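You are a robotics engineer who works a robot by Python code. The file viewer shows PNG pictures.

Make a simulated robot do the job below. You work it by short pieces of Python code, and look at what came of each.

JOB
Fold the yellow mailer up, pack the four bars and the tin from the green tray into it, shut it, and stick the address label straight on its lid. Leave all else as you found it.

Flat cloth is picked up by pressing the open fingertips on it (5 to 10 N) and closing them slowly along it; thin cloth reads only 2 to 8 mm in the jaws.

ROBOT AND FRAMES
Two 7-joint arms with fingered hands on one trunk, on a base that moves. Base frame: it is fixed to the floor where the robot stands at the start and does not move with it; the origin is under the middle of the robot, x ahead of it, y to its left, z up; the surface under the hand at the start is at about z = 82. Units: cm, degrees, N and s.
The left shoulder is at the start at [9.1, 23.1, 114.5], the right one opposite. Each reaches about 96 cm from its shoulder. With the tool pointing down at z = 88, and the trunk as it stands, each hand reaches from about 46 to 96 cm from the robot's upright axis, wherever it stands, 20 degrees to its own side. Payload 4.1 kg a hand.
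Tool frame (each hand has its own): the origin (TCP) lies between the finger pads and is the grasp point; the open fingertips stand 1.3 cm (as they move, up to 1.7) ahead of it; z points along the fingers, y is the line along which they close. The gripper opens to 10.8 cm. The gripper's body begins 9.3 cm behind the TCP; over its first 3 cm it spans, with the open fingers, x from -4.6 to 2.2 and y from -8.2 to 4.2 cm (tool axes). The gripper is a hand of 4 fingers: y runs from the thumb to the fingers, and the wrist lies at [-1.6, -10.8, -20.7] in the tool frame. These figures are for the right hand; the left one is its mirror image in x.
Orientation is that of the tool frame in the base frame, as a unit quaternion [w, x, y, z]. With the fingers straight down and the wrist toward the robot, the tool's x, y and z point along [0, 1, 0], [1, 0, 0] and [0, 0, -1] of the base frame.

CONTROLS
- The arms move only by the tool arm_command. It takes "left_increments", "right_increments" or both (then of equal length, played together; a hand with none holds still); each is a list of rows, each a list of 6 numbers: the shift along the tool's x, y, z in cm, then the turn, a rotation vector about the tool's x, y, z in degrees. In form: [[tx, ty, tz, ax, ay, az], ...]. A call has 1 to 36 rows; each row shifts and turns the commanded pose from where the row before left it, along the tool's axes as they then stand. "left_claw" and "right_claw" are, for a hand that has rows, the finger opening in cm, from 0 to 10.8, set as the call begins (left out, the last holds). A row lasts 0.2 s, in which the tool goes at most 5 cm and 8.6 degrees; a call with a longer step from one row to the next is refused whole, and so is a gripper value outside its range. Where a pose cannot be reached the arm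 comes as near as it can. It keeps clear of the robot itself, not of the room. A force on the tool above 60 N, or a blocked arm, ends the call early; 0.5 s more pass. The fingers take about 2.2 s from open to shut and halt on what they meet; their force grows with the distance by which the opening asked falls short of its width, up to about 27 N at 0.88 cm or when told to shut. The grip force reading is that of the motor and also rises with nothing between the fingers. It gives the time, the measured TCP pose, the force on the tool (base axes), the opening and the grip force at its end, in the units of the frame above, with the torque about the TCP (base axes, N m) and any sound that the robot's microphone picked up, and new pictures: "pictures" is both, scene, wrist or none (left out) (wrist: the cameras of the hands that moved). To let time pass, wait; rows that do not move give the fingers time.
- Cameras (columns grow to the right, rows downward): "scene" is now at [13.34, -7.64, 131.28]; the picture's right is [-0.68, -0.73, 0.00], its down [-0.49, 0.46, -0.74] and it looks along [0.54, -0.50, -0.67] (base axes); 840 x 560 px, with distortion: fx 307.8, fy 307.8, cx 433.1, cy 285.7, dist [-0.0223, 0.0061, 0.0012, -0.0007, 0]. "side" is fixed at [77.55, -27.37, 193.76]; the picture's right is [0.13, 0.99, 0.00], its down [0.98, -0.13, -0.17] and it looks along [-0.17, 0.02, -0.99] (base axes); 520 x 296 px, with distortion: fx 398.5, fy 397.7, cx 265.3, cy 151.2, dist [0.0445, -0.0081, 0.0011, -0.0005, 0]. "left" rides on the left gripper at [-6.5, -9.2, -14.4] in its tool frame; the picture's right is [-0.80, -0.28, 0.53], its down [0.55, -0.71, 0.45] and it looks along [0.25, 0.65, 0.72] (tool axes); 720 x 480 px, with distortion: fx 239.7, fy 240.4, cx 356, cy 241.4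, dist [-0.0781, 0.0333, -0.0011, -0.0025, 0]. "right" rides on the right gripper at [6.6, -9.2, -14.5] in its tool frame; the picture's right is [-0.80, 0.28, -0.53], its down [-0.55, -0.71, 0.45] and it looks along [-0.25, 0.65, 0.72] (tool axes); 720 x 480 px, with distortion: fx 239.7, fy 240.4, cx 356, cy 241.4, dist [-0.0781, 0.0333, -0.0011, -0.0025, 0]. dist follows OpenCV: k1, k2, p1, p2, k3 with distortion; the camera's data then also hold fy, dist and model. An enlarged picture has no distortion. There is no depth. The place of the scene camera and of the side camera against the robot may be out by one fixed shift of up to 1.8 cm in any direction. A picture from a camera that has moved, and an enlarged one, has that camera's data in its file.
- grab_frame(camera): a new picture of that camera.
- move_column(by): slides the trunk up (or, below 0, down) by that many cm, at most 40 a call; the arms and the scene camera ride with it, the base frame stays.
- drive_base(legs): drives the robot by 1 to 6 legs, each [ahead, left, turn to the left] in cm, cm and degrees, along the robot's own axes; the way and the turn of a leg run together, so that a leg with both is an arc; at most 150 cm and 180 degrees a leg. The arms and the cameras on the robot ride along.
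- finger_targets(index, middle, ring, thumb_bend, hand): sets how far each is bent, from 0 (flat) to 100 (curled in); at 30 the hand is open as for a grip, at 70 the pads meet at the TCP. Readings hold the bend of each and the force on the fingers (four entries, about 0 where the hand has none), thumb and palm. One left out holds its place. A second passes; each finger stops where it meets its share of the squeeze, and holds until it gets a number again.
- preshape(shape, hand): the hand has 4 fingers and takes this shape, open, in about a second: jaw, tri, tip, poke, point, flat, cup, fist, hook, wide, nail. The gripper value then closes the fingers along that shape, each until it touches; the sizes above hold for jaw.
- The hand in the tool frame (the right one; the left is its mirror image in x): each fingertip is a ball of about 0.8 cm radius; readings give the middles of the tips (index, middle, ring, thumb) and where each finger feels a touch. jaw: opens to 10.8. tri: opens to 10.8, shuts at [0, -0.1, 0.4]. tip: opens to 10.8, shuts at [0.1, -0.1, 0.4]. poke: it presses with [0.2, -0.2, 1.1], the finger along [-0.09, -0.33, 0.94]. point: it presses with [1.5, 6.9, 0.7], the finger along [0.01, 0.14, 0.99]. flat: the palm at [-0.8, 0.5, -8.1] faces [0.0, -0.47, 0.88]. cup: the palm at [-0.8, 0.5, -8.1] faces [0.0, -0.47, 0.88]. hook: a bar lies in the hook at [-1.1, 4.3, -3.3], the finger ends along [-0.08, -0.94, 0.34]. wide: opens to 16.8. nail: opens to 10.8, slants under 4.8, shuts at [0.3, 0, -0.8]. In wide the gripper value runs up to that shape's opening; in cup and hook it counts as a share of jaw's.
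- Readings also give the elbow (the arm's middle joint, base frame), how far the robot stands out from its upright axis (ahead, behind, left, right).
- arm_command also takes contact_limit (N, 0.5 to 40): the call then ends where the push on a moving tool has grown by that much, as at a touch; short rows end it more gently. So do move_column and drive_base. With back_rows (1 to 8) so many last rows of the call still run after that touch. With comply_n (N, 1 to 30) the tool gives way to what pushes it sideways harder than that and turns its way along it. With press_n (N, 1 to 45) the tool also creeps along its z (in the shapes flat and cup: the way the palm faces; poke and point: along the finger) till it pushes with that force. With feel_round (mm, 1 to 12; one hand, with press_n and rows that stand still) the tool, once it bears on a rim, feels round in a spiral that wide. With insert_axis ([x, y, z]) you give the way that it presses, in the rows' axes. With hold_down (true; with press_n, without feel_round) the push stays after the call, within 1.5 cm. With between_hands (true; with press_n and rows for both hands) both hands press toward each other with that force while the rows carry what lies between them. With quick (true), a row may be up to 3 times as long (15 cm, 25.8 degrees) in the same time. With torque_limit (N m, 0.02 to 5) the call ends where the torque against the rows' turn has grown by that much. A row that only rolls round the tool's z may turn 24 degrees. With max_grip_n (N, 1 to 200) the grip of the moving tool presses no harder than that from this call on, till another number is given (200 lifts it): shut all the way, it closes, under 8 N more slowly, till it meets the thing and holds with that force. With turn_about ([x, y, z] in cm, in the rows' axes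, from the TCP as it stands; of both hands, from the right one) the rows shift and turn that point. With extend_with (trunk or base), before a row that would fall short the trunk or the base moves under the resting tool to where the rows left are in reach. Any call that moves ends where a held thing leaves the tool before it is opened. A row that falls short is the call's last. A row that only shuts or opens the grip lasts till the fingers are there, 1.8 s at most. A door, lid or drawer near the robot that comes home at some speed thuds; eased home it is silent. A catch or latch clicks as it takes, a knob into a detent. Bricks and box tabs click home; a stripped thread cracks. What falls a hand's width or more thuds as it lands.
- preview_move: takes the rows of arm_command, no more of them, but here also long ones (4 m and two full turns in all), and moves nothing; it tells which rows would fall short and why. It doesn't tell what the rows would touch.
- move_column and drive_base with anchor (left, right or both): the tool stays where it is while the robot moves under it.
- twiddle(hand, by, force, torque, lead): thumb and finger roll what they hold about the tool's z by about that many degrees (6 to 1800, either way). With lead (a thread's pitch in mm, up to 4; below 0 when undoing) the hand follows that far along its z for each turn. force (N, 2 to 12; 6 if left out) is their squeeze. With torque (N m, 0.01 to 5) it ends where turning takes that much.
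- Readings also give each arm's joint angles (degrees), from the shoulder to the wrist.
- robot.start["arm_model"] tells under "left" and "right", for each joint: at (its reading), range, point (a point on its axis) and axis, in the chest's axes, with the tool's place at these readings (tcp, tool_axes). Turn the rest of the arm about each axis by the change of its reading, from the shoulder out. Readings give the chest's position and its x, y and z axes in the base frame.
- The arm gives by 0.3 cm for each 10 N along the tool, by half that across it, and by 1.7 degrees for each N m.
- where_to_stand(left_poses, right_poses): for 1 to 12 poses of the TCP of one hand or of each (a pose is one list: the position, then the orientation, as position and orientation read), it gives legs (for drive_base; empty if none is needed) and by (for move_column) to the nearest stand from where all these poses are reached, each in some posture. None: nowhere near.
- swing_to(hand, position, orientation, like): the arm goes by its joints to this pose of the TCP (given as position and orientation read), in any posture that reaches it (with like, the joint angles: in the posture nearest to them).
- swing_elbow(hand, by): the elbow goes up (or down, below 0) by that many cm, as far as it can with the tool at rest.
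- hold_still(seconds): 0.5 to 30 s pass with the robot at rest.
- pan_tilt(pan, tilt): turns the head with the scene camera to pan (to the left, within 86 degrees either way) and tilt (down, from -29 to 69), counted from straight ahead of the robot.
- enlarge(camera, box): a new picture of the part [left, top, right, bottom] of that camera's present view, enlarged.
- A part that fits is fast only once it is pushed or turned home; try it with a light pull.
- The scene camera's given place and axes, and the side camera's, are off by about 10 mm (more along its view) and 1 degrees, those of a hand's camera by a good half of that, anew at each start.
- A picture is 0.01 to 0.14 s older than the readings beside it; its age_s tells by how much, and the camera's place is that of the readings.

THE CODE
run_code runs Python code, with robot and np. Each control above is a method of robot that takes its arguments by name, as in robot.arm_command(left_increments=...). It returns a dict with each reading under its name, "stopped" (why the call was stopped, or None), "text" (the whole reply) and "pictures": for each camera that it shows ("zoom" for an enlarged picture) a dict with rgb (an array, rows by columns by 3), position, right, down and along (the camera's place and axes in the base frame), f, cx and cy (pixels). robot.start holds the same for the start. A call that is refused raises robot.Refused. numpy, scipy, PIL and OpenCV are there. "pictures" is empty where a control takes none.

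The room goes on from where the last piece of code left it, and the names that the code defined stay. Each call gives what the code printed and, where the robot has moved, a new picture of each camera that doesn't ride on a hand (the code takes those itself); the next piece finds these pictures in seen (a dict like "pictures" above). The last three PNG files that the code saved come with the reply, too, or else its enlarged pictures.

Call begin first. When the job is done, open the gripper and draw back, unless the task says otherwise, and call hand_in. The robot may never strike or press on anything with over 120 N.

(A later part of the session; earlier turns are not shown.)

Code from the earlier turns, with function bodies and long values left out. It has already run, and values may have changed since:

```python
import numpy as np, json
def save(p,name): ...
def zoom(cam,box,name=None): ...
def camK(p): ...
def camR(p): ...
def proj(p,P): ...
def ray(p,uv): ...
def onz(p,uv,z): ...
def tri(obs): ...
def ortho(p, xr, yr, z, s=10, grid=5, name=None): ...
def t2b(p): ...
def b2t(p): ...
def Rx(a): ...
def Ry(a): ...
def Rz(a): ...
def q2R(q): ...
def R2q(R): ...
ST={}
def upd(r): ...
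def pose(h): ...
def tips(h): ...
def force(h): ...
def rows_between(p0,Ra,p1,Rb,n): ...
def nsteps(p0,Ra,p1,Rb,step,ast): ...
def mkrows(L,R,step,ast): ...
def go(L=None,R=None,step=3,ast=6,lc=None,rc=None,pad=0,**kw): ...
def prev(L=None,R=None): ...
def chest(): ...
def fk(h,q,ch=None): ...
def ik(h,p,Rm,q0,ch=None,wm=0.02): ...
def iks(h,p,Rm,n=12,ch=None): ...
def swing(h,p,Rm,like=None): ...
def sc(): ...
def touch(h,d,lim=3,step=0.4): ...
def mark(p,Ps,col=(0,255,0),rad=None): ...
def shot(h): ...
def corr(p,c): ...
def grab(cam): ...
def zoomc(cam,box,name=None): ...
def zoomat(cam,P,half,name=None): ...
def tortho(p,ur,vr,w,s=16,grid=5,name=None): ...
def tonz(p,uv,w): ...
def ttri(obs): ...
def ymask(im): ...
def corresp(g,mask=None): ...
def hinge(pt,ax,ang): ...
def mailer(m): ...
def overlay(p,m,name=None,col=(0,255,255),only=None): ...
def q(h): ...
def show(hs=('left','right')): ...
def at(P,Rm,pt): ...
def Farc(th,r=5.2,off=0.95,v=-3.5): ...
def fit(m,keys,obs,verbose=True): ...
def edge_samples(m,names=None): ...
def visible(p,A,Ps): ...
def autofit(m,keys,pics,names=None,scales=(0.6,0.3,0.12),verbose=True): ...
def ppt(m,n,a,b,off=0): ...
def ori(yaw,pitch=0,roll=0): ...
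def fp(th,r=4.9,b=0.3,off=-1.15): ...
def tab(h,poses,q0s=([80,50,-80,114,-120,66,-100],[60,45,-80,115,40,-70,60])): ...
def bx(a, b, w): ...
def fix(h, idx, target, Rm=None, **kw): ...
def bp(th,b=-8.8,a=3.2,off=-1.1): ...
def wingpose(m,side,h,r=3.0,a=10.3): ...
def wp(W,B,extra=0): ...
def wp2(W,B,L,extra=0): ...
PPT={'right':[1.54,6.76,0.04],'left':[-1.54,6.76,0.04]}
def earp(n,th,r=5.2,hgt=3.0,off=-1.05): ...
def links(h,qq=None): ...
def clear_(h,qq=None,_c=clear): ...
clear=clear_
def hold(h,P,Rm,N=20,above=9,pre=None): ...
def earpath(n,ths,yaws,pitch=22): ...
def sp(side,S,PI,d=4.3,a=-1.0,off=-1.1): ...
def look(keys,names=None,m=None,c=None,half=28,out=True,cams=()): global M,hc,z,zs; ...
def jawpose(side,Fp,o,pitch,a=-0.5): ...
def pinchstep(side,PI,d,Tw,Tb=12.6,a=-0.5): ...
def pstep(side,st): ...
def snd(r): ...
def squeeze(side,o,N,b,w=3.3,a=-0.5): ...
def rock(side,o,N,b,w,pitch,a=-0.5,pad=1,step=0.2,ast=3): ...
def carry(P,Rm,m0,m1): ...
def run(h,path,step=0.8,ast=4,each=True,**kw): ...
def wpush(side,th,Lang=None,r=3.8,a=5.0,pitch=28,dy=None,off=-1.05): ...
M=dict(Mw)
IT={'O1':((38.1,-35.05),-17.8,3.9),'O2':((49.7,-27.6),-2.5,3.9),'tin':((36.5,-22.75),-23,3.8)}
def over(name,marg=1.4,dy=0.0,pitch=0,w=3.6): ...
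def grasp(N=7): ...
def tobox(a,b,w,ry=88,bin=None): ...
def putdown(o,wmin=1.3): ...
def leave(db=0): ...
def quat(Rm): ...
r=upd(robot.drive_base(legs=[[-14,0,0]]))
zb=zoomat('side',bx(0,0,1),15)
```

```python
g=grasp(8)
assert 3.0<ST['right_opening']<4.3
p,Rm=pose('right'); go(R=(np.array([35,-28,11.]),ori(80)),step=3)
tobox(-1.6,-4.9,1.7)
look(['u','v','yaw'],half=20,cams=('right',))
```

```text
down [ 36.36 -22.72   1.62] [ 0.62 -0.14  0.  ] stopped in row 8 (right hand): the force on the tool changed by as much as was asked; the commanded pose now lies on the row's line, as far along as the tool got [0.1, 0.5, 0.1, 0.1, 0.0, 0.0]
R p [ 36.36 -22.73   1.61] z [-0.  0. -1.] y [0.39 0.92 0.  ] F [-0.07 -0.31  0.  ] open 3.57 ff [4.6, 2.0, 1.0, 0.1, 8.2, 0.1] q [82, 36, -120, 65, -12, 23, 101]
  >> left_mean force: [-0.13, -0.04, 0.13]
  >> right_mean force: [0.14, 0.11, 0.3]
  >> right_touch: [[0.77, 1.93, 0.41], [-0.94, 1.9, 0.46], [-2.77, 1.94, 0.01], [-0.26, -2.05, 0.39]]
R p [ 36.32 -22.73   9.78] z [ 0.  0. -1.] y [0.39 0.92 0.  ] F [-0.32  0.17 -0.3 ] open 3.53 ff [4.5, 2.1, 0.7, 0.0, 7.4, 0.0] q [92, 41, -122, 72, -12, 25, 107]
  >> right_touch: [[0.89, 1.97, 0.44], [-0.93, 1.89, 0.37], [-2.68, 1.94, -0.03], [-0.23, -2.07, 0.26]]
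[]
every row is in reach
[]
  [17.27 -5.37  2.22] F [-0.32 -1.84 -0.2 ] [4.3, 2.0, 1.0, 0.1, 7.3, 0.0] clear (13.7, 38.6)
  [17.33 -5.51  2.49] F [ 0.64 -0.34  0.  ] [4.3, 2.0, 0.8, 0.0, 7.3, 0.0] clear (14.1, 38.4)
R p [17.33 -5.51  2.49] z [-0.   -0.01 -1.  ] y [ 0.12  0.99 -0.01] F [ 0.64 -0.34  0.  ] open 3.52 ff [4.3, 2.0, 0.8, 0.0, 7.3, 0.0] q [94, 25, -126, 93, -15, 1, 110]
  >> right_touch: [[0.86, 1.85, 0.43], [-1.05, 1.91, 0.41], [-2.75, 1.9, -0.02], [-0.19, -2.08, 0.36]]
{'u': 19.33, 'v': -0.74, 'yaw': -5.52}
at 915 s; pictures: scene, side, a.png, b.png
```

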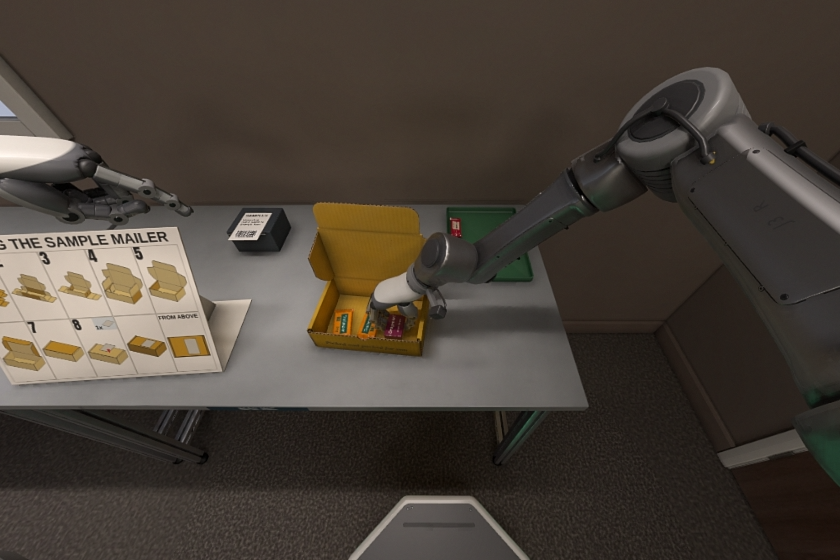

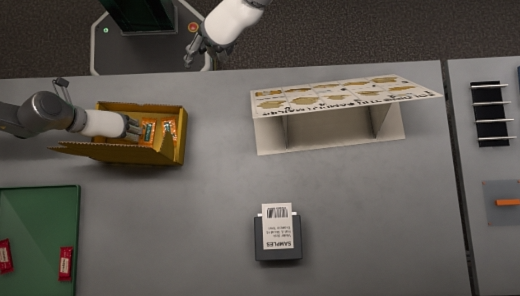

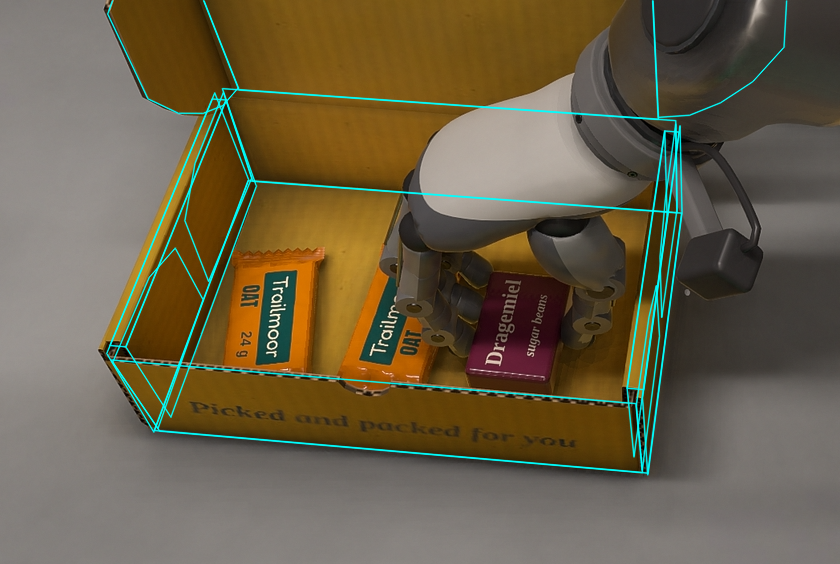

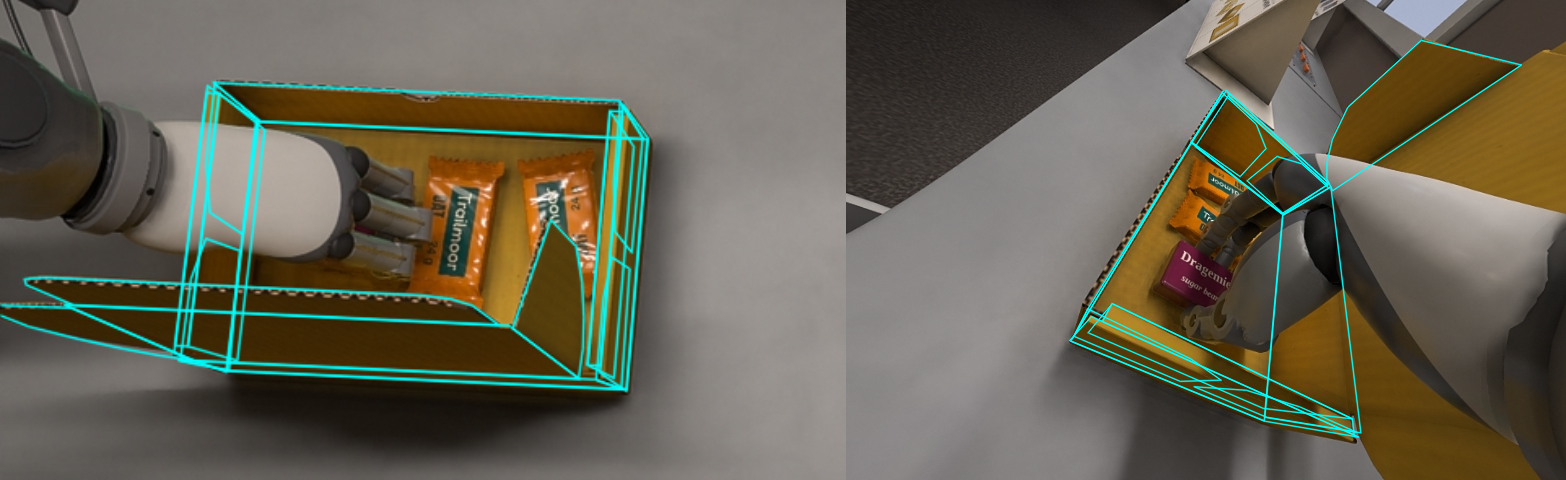

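```python
go(R=(bx(-1.6,-5.2,1.9),None),step=0.3); go(R=(bx(-1.6,-5.2,1.6),None),step=0.15,pad=2); print(pose('right')[0],force('right'))
go(R=(None,None),rc=4.4,pad=3); leave(0.8)
look(['u','v','yaw'],half=20)
go(R=(np.array([34,-31,11.]),ori(87)),step=3)
r=upd(robot.drive_base(legs=[[14,0,0]])); print(r['stopped'],chest()[0])
upd(robot.preshape(shape='point',hand='right'))
Rm=ori(88,22)
go(R=at([52.4,-20.7,8],Rm,PPT['right']),step=2.5,pad=3); PPT['right']=ST['right_fingertips'][0]
run('right',[at([52.4,-20.7,3.2],Rm,PPT['right'])],step=1.2); print(tips('right'))
zc=zoomat('scene',[51,-27,3],14,'c.png')
```

```text
[17.2  -5.77  1.66] [-0.44  0.36  1.2 ]
[]
{'u': 19.37, 'v': -0.72, 'yaw': -5.85}
None [-20.51 -15.61  42.13]
  [ 53.78 -27.14   0.6 ] F [-0.72 -0.88 -0.3 ] [0.0, 0.0, 0.1, 0.0, 0.1, 0.1] clear (6.5, 68.1)
[[ 52.47 -20.81   3.12]
 [ 54.79 -30.11   6.02]
 [ 56.42 -30.86   6.49]
 [ 52.69 -24.99   4.62]]
at 932 s; pictures: scene, side, a.png, b.png, c.png
```

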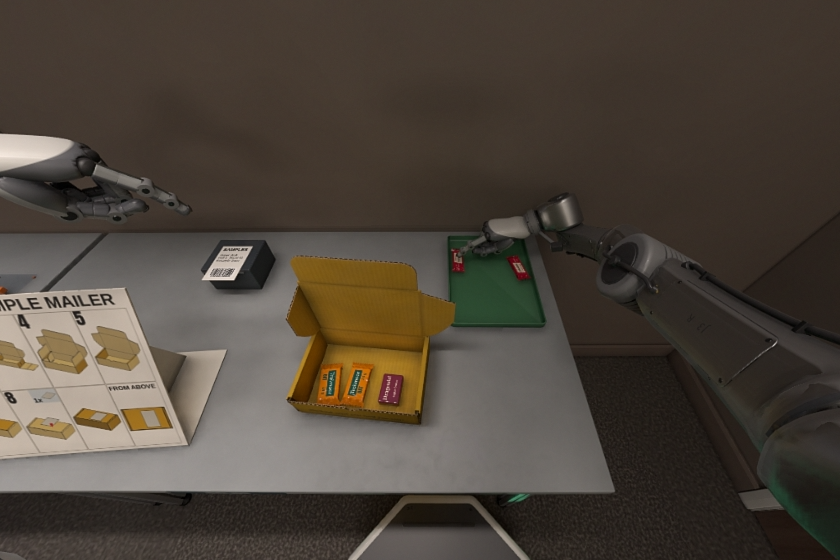

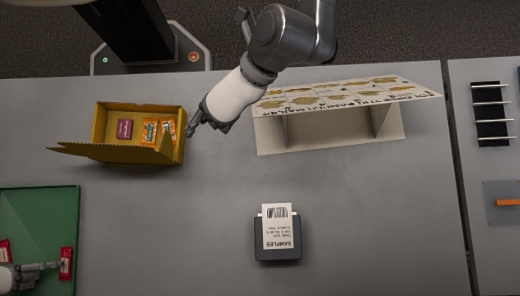

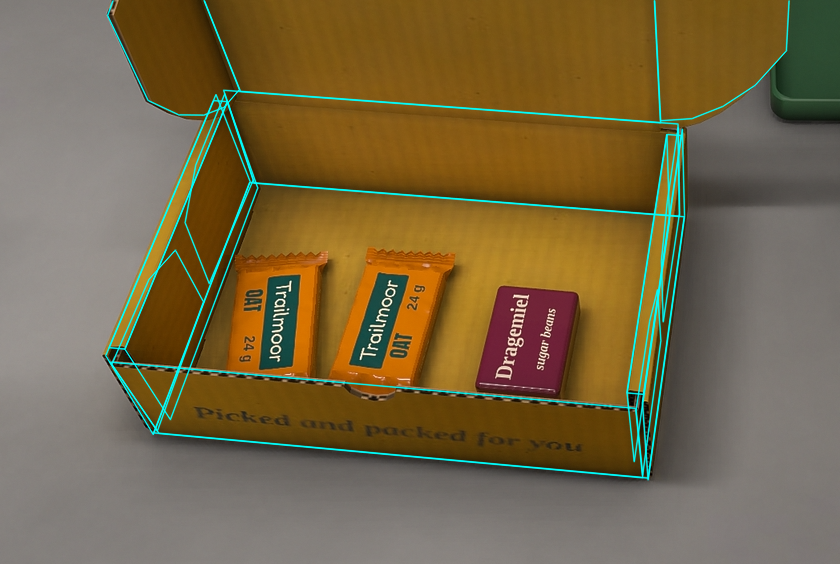

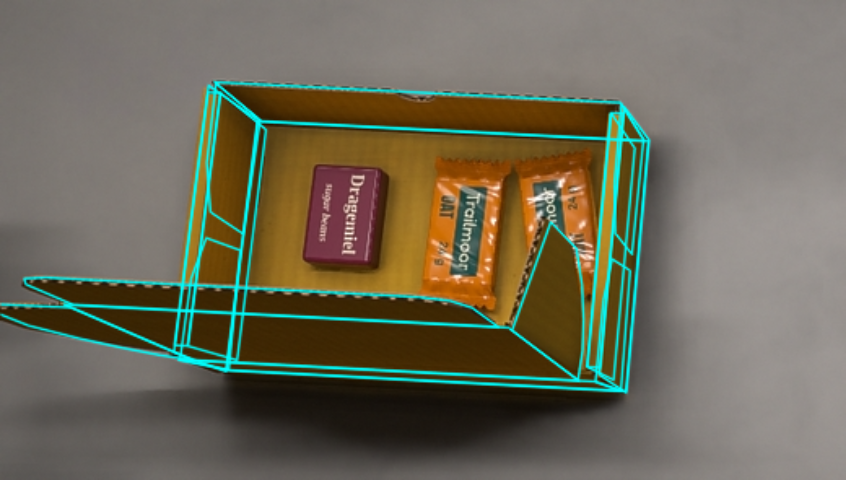

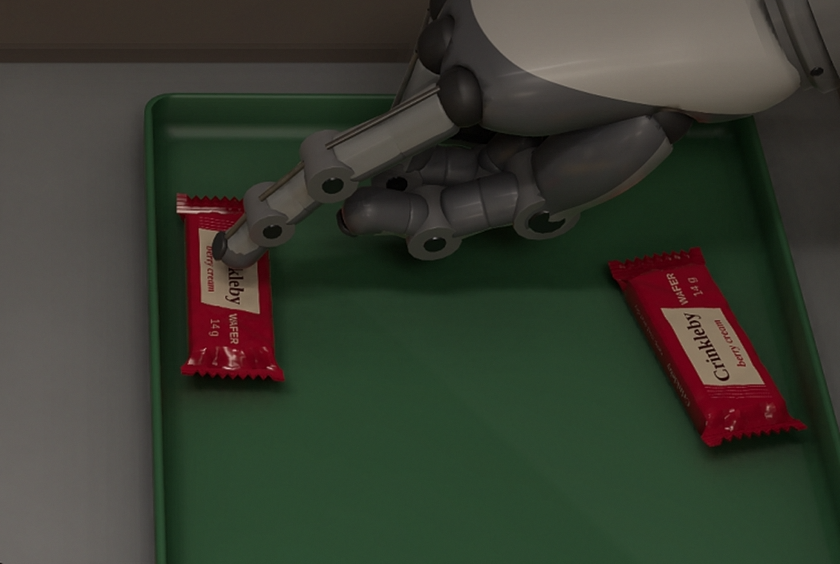

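```python
def feel(h,d,N,idx=0,st=0.12,n=20):
    k='L' if h=='left' else 'R'; d=np.array(d,float); d/=np.linalg.norm(d); p,Rm=pose(h)
    for i in range(1,n+1):
        go(**{k:(p+d*st*i,Rm)},pad=1)
        f=ST[h+'_finger forces']
        if max(f)>N or np.linalg.norm(force(h))>N+4: break
    print('feel',i,tips(h)[idx],f,force(h)); return p+d*st*i,Rm
go(R=at([52.4,-20.7,2.7],Rm,PPT['right']),step=0.4)
p,Rm=feel('right',[0,0,-1],1.0)
go(R=(p+[-0.5,-3.0,0],Rm),step=0.3); print(ST['right_finger forces'],force('right'))
p,Rm=pose('right'); go(R=(p+[0,0,2.5],None),step=1)
zc=zoomat('scene',[51,-27,3],14,'a.png'); print(ST['text'])
```

```text
feel 8 [ 52.35 -20.57   2.15] [1.9, 0.1, 0.0, 0.0, 0.1, 0.0] [0.  0.  2.2]
[4.6, 0.0, 0.0, 0.0, 0.0, 0.1] [1.24 0.63 3.7 ]
time_s: 942.8
left_position: [56.41, -32.44, 116.91]
left_orientation: [0.083, 0.952, 0.294, 0.026]
left_wrist_force: [0.4, -1.1, -0.3]
left_moment: [0.02, -0.02, 0.03]
left_opening: 0.02
left_gripper_force: 0.1
left_shape: point
left_bend: [28.0, 99.0, 100.0, 98.0]
left_finger forces: [0.0, 0.0, 0.0, 0.0, 0.0, 0.0]
left_fingertips: [[-1.53, 6.78, -0.1], [1.12, -0.9, -6.08], [2.68, -1.07, -6.85], [-1.1, 3.36, -2.92]]
left_joint angles: [86.8, 119.3, -95.4, 114.2, -35.5, 47.1, 119.7]
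left_elbow: [17.75, -9.48, 137.47]
right_position: [80.11, -89.95, 83.67]
right_orientation: [0.014, 0.066, 0.98, 0.188]
right_wrist_force: [0.3, -0.5, 0.6]
right_moment: [0.02, 0.0, 0.0]
right_opening: 0.0
right_gripper_force: 0.1
right_shape: point
right_bend: [28.0, 99.0, 100.0, 99.0]
right_finger forces: [0.0, 0.0, 0.1, 0.0, 0.0, 0.0]
right_fingertips: [[1.44, 6.82, -0.01], [-1.11, -0.65, -6.13], [-2.76, -1.12, -6.82], [1.16, 3.48, -2.92]]
right_joint angles: [62.8, 19.4, -119.0, 1.8, 17.4, 82.3, 63.0]
right_elbow: [46.69, -99.94, 107.0]
right joints allow a turn about the tool's z of: [0.0, 0.0]
trunk travel left (down, up): [-74.7, 19.3]
robot x, y, heading: [7.74, -68.49, -6.0]
stands out: [80.6, 28.9, 67.0, 40.4]
chest position: [7.76, -68.14, 124.1]
chest axes: [[0.9949, -0.101, -0.0038], [0.101, 0.9949, -0.0012], [0.0039, 0.0008, 1.0]]
head pan, tilt: [0.0, 50.1]
at 943 s; pictures: scene, side, a.png
```

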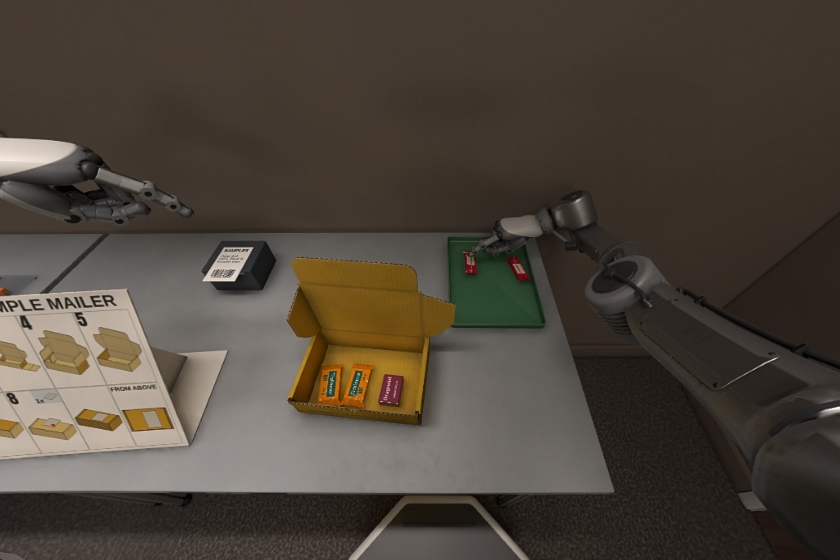

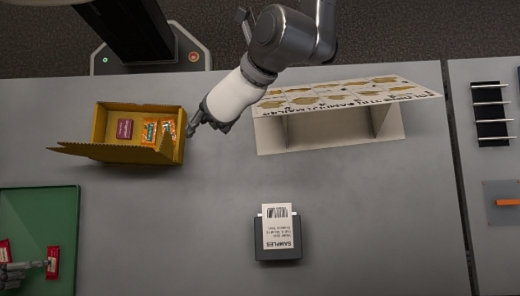

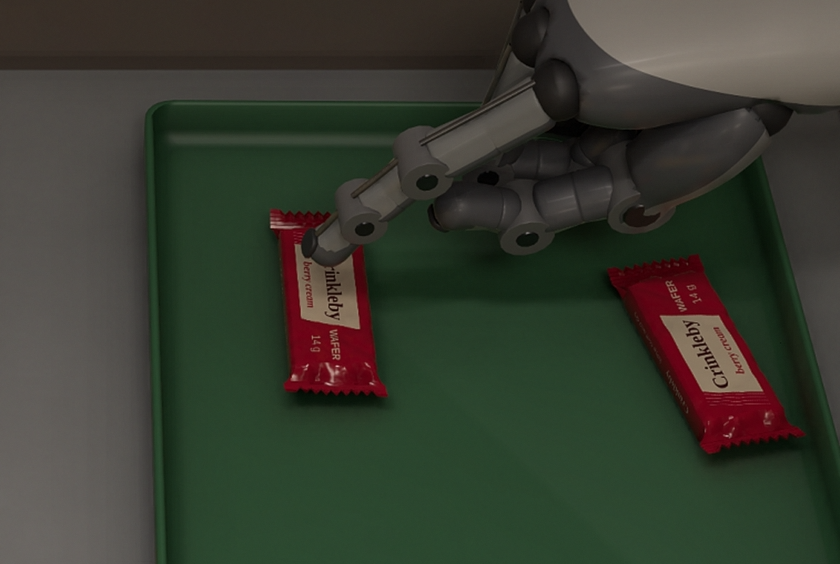

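```python
Rm=ori(66,12)
run('right',[at([48,-26,6],Rm,PPT['right']),at([49.9,-36.1,5],Rm,PPT['right']),at([49.9,-36.1,2.6],Rm,PPT['right'])],step=1.5); show('right')
p,Rm=feel('right',[0,0,-1],0.8)
go(R=(p+[-0.8,2.6,0.03],Rm),step=0.3); print(ST['right_finger forces'],force('right'))
p,Rm=pose('right'); go(R=(p+[0,0,2.5],None),step=1)
run('right',[(np.array([45,-33,11.]),ori(90))],step=2.5)
upd(robot.preshape(shape='jaw',hand='right')); go(R=(None,None),rc=4.5,pad=5)
zt=zoomat('side',[48,-27,1.5],18); zc=zoomat('scene',[50,-28,1.5],14); save(zc,'a.png')
i1=tortho(zt,(40,60),(-42,-16),1.4,25,2,None); i2=tortho(zc,(40,60),(-42,-16),1.4,25,2,None)
save(np.hstack([i1,i2]),'c.png')
```

```text
[ 46.46 -32.78   4.9 ] F [-0.5  -1.05 -0.1 ] [0.1, 0.1, 0.0, 0.0, 0.0, 0.1] clear (14.5, 71.8)
  [ 48.57 -42.68   3.46] F [ 0.48  0.25 -0.9 ] [0.0, 0.0, 0.1, 0.0, 0.1, 0.0] clear (15.3, 77.3)
  [ 48.56 -42.65   1.32] F [-1.  -0.1 -0.4] [0.1, 0.0, 0.1, 0.0, 0.0, 0.1] clear (13.5, 77.1)
R p [ 48.56 -42.65   1.32] z [ 0.09  0.19 -0.98] y [0.4  0.89 0.21] F [-1.  -0.1 -0.4] open 0.0 ff [0.1, 0.0, 0.1, 0.0, 0.0, 0.1] q [46, 52, -60, 57, -49, 49, 96]
feel 6 [ 49.88 -35.89   2.19] [3.0, 0.1, 0.0, 0.0, 0.0, 0.1] [-0.55 -0.56  3.7 ]
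[4.5, 0.0, 0.0, 0.0, 0.0, 0.0] [-0.33 -0.74  4.5 ]
  [ 45.21 -32.95  10.86] F [ 0.46  0.45 -0.2 ] [0.1, 0.0, 0.0, 0.1, 0.1, 0.1] clear (22.5, 70.0)
at 961 s; pictures: scene, side, a.png, c.png
```

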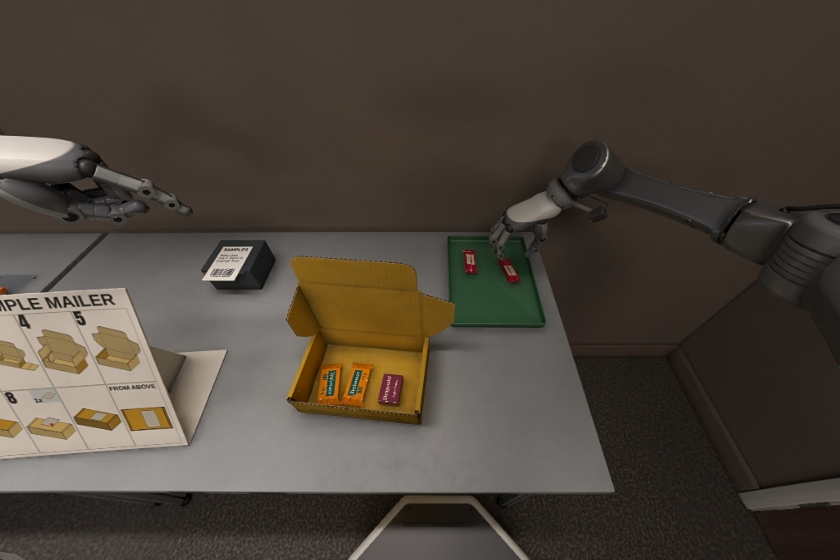

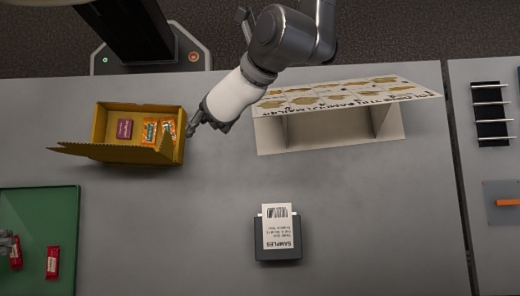

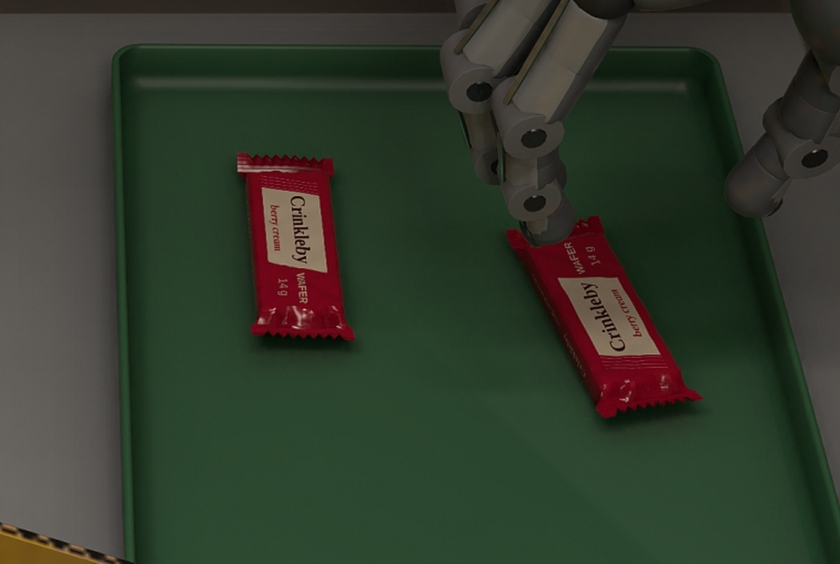

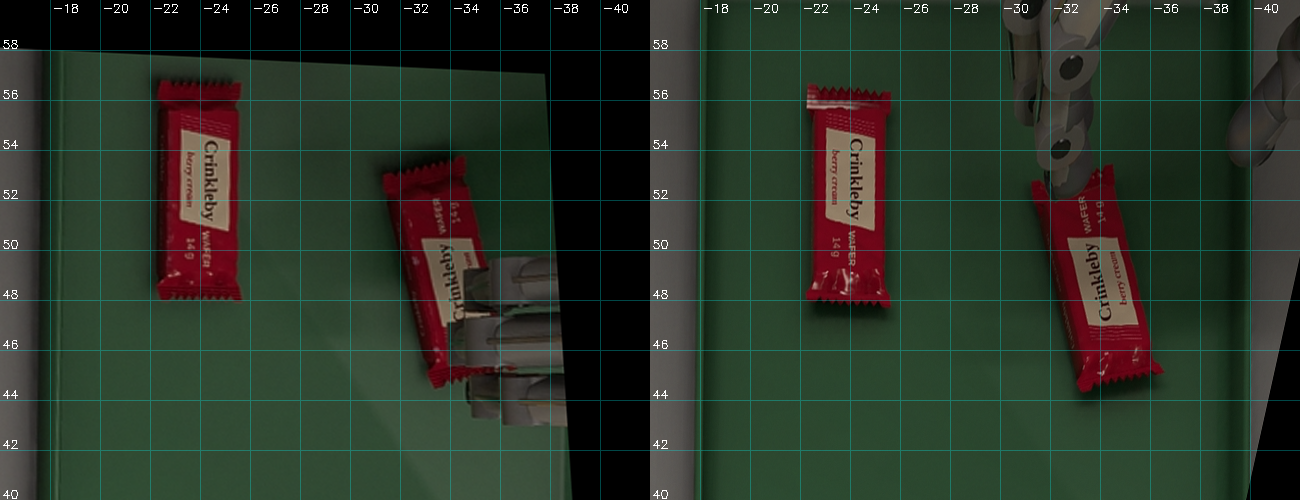

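```python
IT['R1']=((52.3,-24.0),0,2.9); IT['R2']=((49.05,-33.9),13,2.9)
over('R2',marg=1.6)
assert not snd(ST) 
g=grasp(6)
assert 2.2<ST['right_opening']<3.3
zr=zoomat('right',pose('right')[0],8,'c.png')
go(R=(np.array([47,-30,11.]),ori(88)),step=3)
r=upd(robot.drive_base(legs=[[-14,0,0]])); print(r['stopped'])
look(['u','v','yaw'],out=False)
tobox(-1.3,-5.2,3.3)
look(['u','v','yaw'],half=20,cams=('right',))
```

```text
[]
R p [ 49.09 -33.88   3.45] z [ 0.   -0.01 -1.  ] y [-0.23  0.97 -0.01] F [-0.44  0.36 -0.4 ] open 4.58 ff [0.0, 0.0, 0.0, 0.0, 0.1, 0.0] q [64, 37, -71, 39, -57, 75, 79]
  >> left_mean force: [0.21, -0.19, -0.22]
  >> right_mean force: [0.3, 0.08, 0.1]
[[ 47.64 -30.98   3.06]
 [ 49.37 -30.73   3.03]
 [ 50.96 -30.22   3.38]
 [ 50.07 -36.86   3.2 ]]
down [ 49.06 -33.88   1.68] [-0.84 -0.69 -0.1 ] stopped in row 8 (right hand): the force on the tool changed by as much as was asked; the commanded pose now lies on the row's line, as far along as the tool got [0.4, 0.3, 0.0, 0.0, 0.1, 0.0]
R p [ 49.04 -33.9    1.71] z [ 0.   -0.01 -1.  ] y [-0.22  0.97 -0.01] F [-0.46 -0.45  1.4 ] open 2.34 ff [3.6, 1.6, 1.3, 0.0, 6.1, 0.0] q [63, 35, -72, 36, -57, 75, 77]
  >> left_mean force: [-0.01, 0.06, -0.08]
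  >> right_mean force: [-0.1, 0.12, 1.01]
  >> right_touch: [[0.91, 1.32, 0.64], [-0.87, 1.2, 0.36], [-2.63, 1.1, 0.27], [-0.16, -1.66, 0.32]]
R p [ 48.94 -33.98   9.82] z [ 0.   -0.01 -1.  ] y [-0.22  0.97 -0.01] F [ 0.87  0.39 -0.3 ] open 2.35 ff [3.2, 1.6, 1.2, 0.1, 6.2, 0.0] q [67, 41, -70, 46, -57, 77, 85]
  >> right_touch: [[0.79, 1.14, 0.48], [-0.86, 1.21, 0.41], [-2.7, 1.11, 0.24], [-0.16, -1.67, 0.31]]
[]
None
{'u': 19.22, 'v': -1.03, 'yaw': -5.45}
every row is in reach
[]
  [17.32 -5.99  3.83] F [ 0.47 -0.66  0.4 ] [3.4, 1.9, 0.7, 0.0, 5.9, 0.0] clear (15.4, 39.0)
  [17.39 -6.08  3.96] F [ 0.53  0.76 -0.3 ] [2.8, 2.0, 0.7, 0.0, 5.6, 0.1] clear (15.5, 39.1)
R p [17.39 -6.08  3.96] z [ 0.  0. -1.] y [0.13 0.99 0.  ] F [ 0.53  0.76 -0.3 ] open 2.42 ff [2.8, 2.0, 0.7, 0.0, 5.6, 0.1] q [70, 30, -82, 86, -92, 39, 161]
  >> right_touch: [[0.94, 1.2, 0.39], [-0.89, 1.24, 0.36], [-2.75, 1.12, 0.38], [-0.23, -1.69, 0.33]]
{'u': 19.24, 'v': -1.08, 'yaw': -5.11}
at 979 s; pictures: scene, side, c.png, a.png, b.png
```

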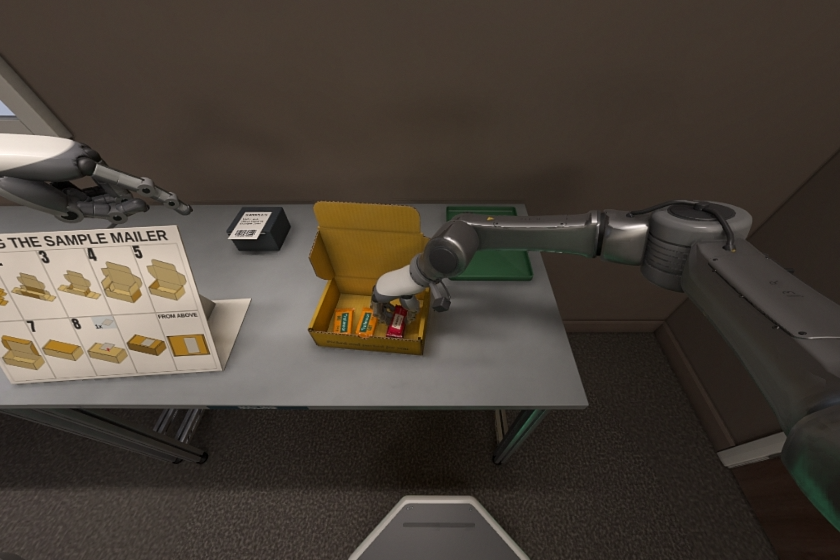

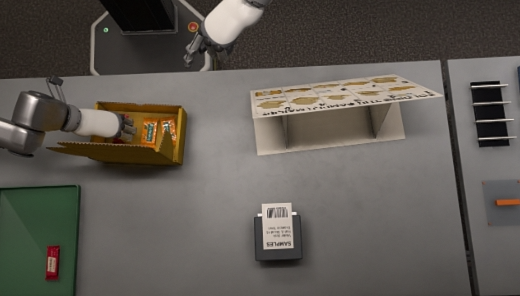

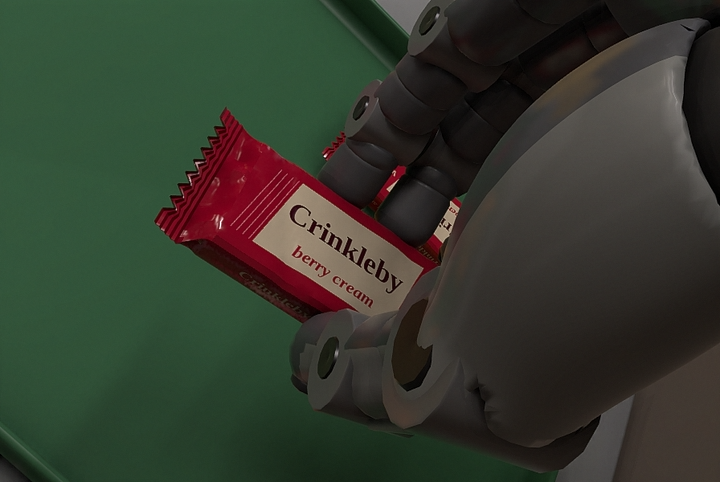

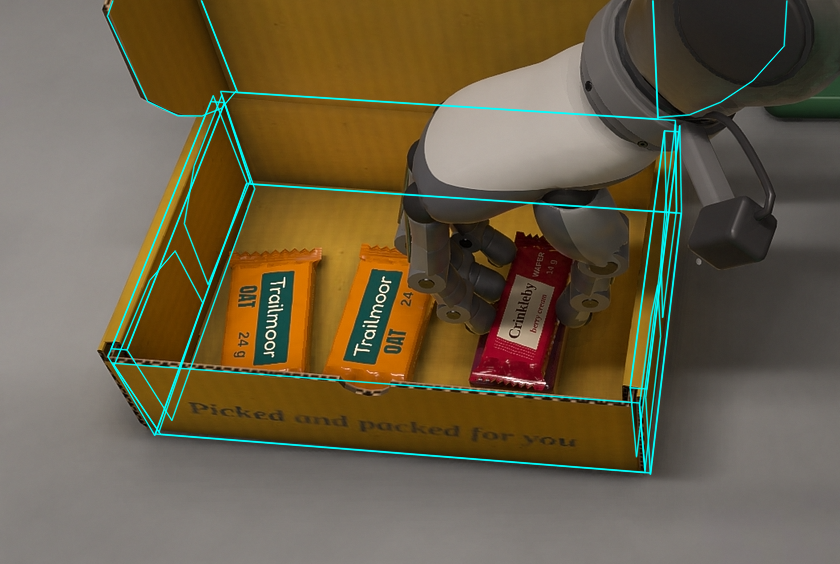

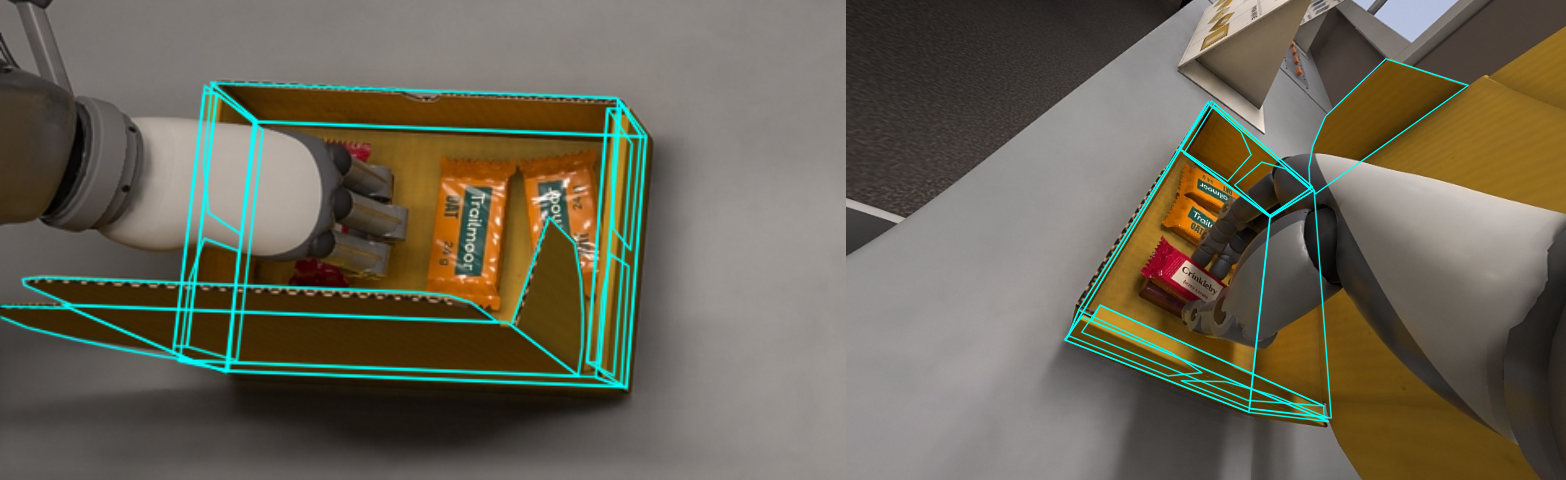

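```python
M.update(u=19.36,v=-0.72,yaw=-5.7)
go(R=(np.array([17.45,-5.7,3.6]),None),step=0.3); go(R=(np.array([17.45,-5.7,3.3]),None),step=0.12,pad=2); print(pose('right')[0],force('right'))
go(R=(None,None),rc=3.6,pad=3)
p,Rm=pose('right'); go(R=[(p+[0,0,2.2],None),(p+[-1,1.5,6],None),(p+[-2,2,9],None)],step=1)
r=upd(robot.swing_elbow(hand='right',by=14)); show('right'); print(b2t(ST['right_elbow']))
zr=zoomat('right',bx(0,7,1),8,'a.png')
zb=zoomat('scene',bx(0,0,1),15); save(zb,'b.png'); tortho(zb,(8,30),(-15,13),0.9,25,2,'c.png'); print(bx(3,10.7,1),bx(-5,10.7,1))
```

```text
[17.63 -5.75  3.36] [-0.71  1.03  3.9 ]
R p [15.51 -3.73 12.16] z [ 0. -0. -1.] y [ 0.13  0.99 -0.  ] F [ 0.57 -0.65 -0.4 ] open 3.58 ff [0.0, 0.1, 0.1, 0.0, 0.1, 0.0] q [102, 30, -115, 94, -57, 14, 157]
[ 11.35 -42.26  51.9 ]
[23.41  9.63  1.  ] [15.45 10.42  1.  ]
at 988 s; pictures: scene, side, a.png, b.png, c.png
```

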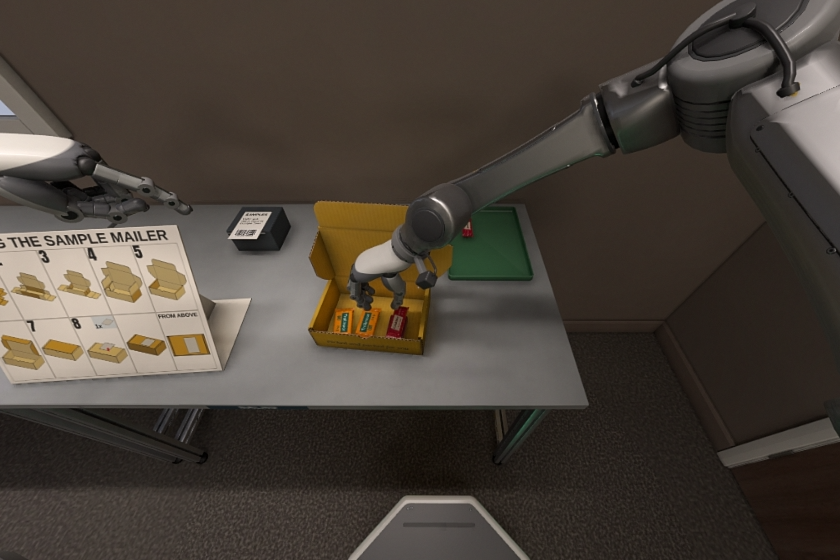

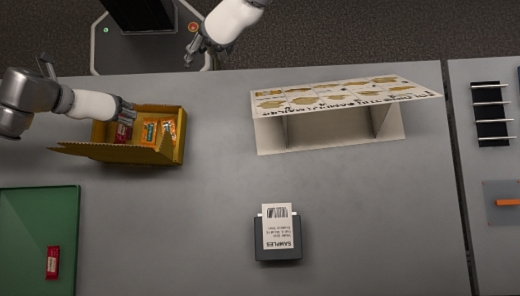

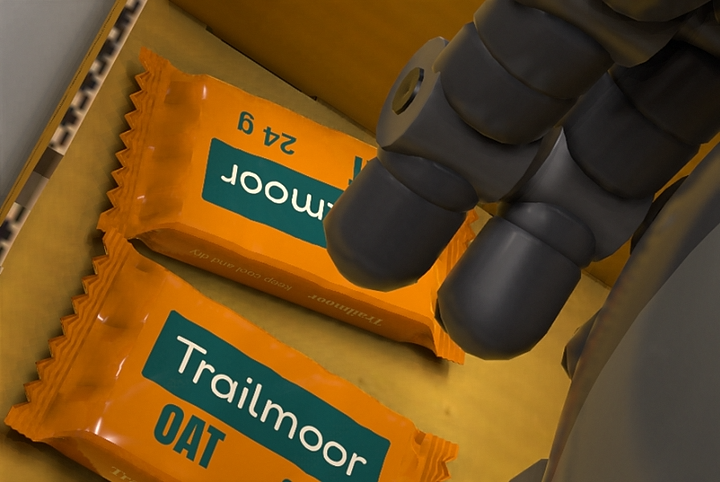

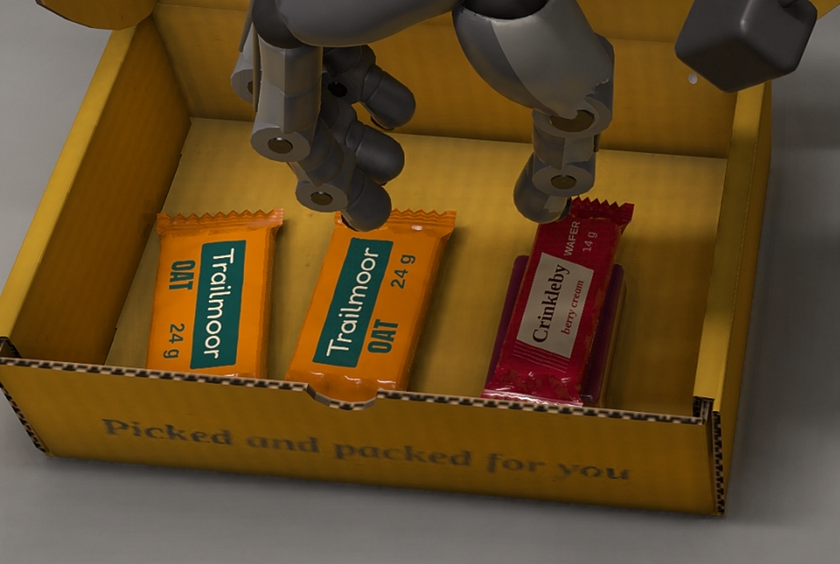

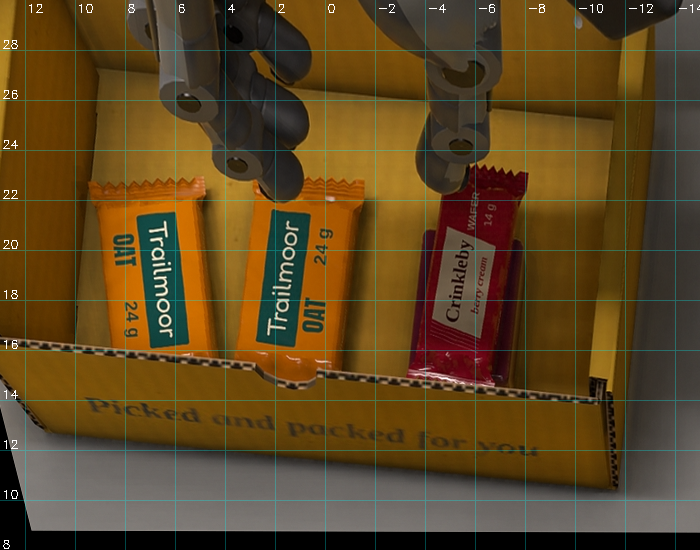

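```python
upd(robot.preshape(shape='point',hand='right'))
Rm=ori(64,10)
run('right',[at([18.5,5.0,10],Rm,PPT['right']),at([19.6,6.9,4.5],Rm,PPT['right']),at([19.6,6.9,2.75],Rm,PPT['right'])],step=1.2); print(tips('right'))
p,Rm=feel('right',[0,0,-1],0.8,n=8)
go(R=(p+[0.7,-1.3,0.0],Rm),step=0.25); print(ST['right_finger forces'],force('right'))
p,Rm=pose('right'); go(R=[(p+[0,0,2.5],None),(p+[-2,-3,9],None)],step=1.2)
go(R=[(np.array([14,-14,13.]),ori(75)),(np.array([16,-29,12.]),ori(85))],step=3)
upd(robot.preshape(shape='jaw',hand='right')); go(R=(np.array([34,-29,11.]),ori(88)),rc=4.5,step=3)
zb=zoomat('scene',bx(0,0,1),15); save(zb,'b.png'); tortho(zb,(8,30),(-15,13),0.9,25,2,'c.png'); show('right')
```

```text
[16.84 -1.74  9.01] F [-0.32  0.17  0.1 ] [0.0, 0.0, 0.0, 0.1, 0.0, 0.0] clear (19.0, 37.6)
  [18.16  0.29  3.4 ] F [ 0.25  0.53 -0.7 ] [0.0, 0.0, 0.1, 0.1, 0.0, 0.0] clear (13.2, 35.2)
  [18.04  0.27  1.5 ] F [-0.24  0.38  0.3 ] [0.0, 0.1, 0.0, 0.1, 0.0, 0.0] clear (11.5, 35.2)
[[19.63  6.95  2.69]
 [18.24 -1.79  7.39]
 [19.57 -2.87  8.05]
 [18.31  3.28  5.05]]
feel 5 [19.67  6.93  2.25] [2.4, 0.0, 0.0, 0.1, 0.0, 0.1] [-1.13  0.29  1.8 ]
[2.7, 0.1, 0.0, 0.0, 0.0, 0.1] [0.35 0.54 1.8 ]
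R p [ 34.15 -28.99  11.12] z [-0. -0. -1.] y [ 0.04  1.   -0.  ] F [-0.67 -0.37  0.2 ] open 4.63 ff [0.0, 0.0, 0.0, 0.0, 0.1, 0.0] q [84, 47, -108, 66, -26, 48, 93]
at 1006 s; pictures: scene, side, b.png, c.png
```

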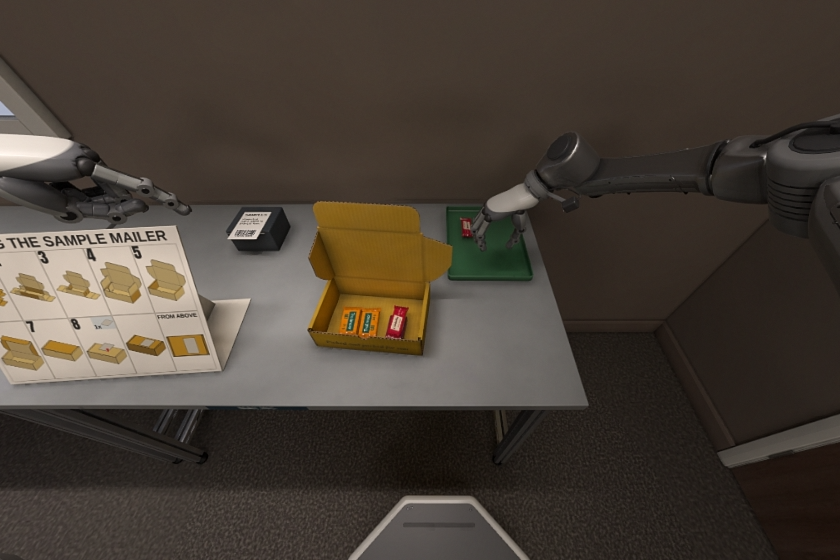

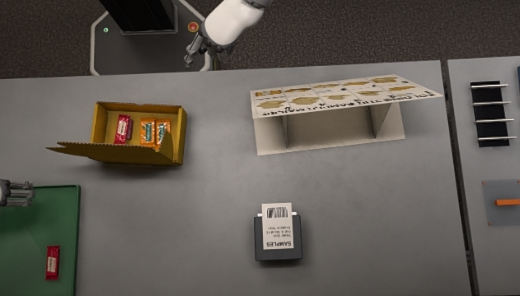

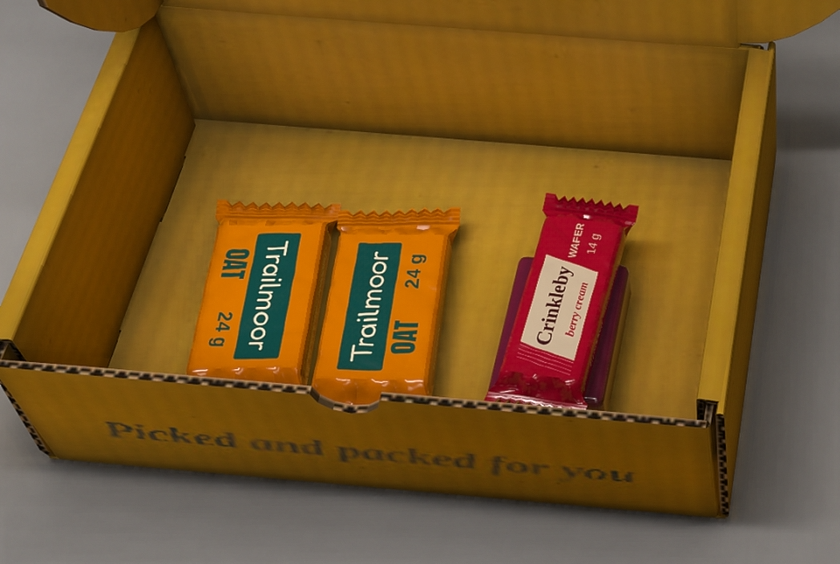

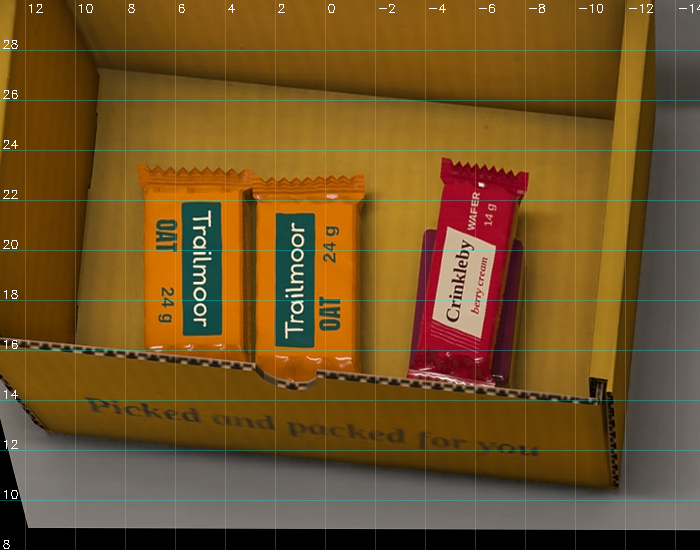

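```python
r=upd(robot.drive_base(legs=[[14,0,0]])); print(r['stopped'],chest()[0])
over('R1',marg=1.6)
assert not snd(ST)
g=grasp(6)
assert 2.2<ST['right_opening']<3.3
go(R=(np.array([47,-30,11.]),ori(88)),step=3)
r=upd(robot.drive_base(legs=[[-14,0,0]])); print(r['stopped'])
tobox(-0.9,1.6,3.1,ry=92)
p,Rm=pose('right'); go(R=(np.array([p[0],p[1],3.05]),None),step=0.15,pad=2); print(pose('right')[0],force('right'))
zr=zoomat('right',pose('right')[0],8,'c.png')
```

```text
None [-20.62 -15.59  41.71]
[]
R p [ 52.35 -23.94   3.57] z [ 0.01 -0.   -1.  ] y [ 0.01  1.   -0.  ] F [ 0.27 -0.68 -0.2 ] open 4.57 ff [0.0, 0.0, 0.0, 0.0, 0.0, 0.1] q [77, 31, -108, 42, -21, 54, 86]
  >> left_mean force: [-0.35, 0.11, -0.29]
  >> right_mean force: [0.07, 0.16, -0.28]
[[ 51.44 -20.9    3.16]
 [ 53.29 -20.95   3.13]
 [ 55.21 -20.86   3.61]
 [ 52.66 -27.06   3.29]]
down [ 52.21 -23.83   1.71] [ 0.03 -0.3   0.7 ] stopped in row 8 (right hand): the force on the tool changed by as much as was asked; the commanded pose now lies on the row's line, as far along as the tool got [1.0, 0.0, 0.1, 0.0, 0.0, 0.0]
R p [ 52.22 -23.83   1.73] z [ 0.01  0.   -1.  ] y [0.01 1.   0.  ] F [ 0.59 -0.85  0.8 ] open 2.5 ff [3.9, 1.9, 1.6, 0.0, 6.5, 0.0] q [75, 29, -107, 38, -21, 54, 84]
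  >> left_mean force: [0.03, -0.12, 0.01]
  >> right_mean force: [0.16, 0.12, 1.21]
  >> right_touch: [[1.0, 1.33, 0.77], [-0.8, 1.19, 0.46], [-2.68, 1.12, 0.34], [-0.19, -1.7, 0.41]]
R p [ 52.28 -23.88   9.89] z [-0.    0.01 -1.  ] y [-0.    1.    0.01] F [-0.09 -0.11  0.5 ] open 2.37 ff [2.7, 1.8, 1.3, 0.0, 6.0, 0.0] q [82, 35, -107, 47, -23, 55, 90]
  >> right_touch: [[0.84, 1.27, 0.38], [-1.0, 1.07, 0.35], [-2.67, 1.04, 0.25], [-0.19, -1.67, 0.26]]
[]
None
every row is in reach
[]
  [18.64  0.72  3.52] F [ 0.49  0.15 -0.1 ] [2.8, 1.9, 1.0, 0.0, 5.7, 0.0] clear (15.1, 32.2)
  [18.46  1.07  3.74] F [-0.04  0.4   0.3 ] [2.8, 1.9, 1.1, 0.0, 5.7, 0.0] clear (15.3, 31.9)
R p [18.46  1.07  3.74] z [-0.01 -0.   -1.  ] y [ 0.06  1.   -0.  ] F [-0.04  0.4   0.3 ] open 2.37 ff [2.8, 1.9, 1.1, 0.0, 5.7, 0.0] q [93, 18, -119, 79, -31, 13, 126]
  >> right_touch: [[0.89, 1.11, 0.48], [-0.93, 1.24, 0.38], [-2.74, 1.07, 0.44], [-0.21, -1.75, 0.29]]
[18.39  1.13  3.22] [ 0.19  1.12 -0.5 ]
at 1028 s; pictures: scene, side, c.png
```

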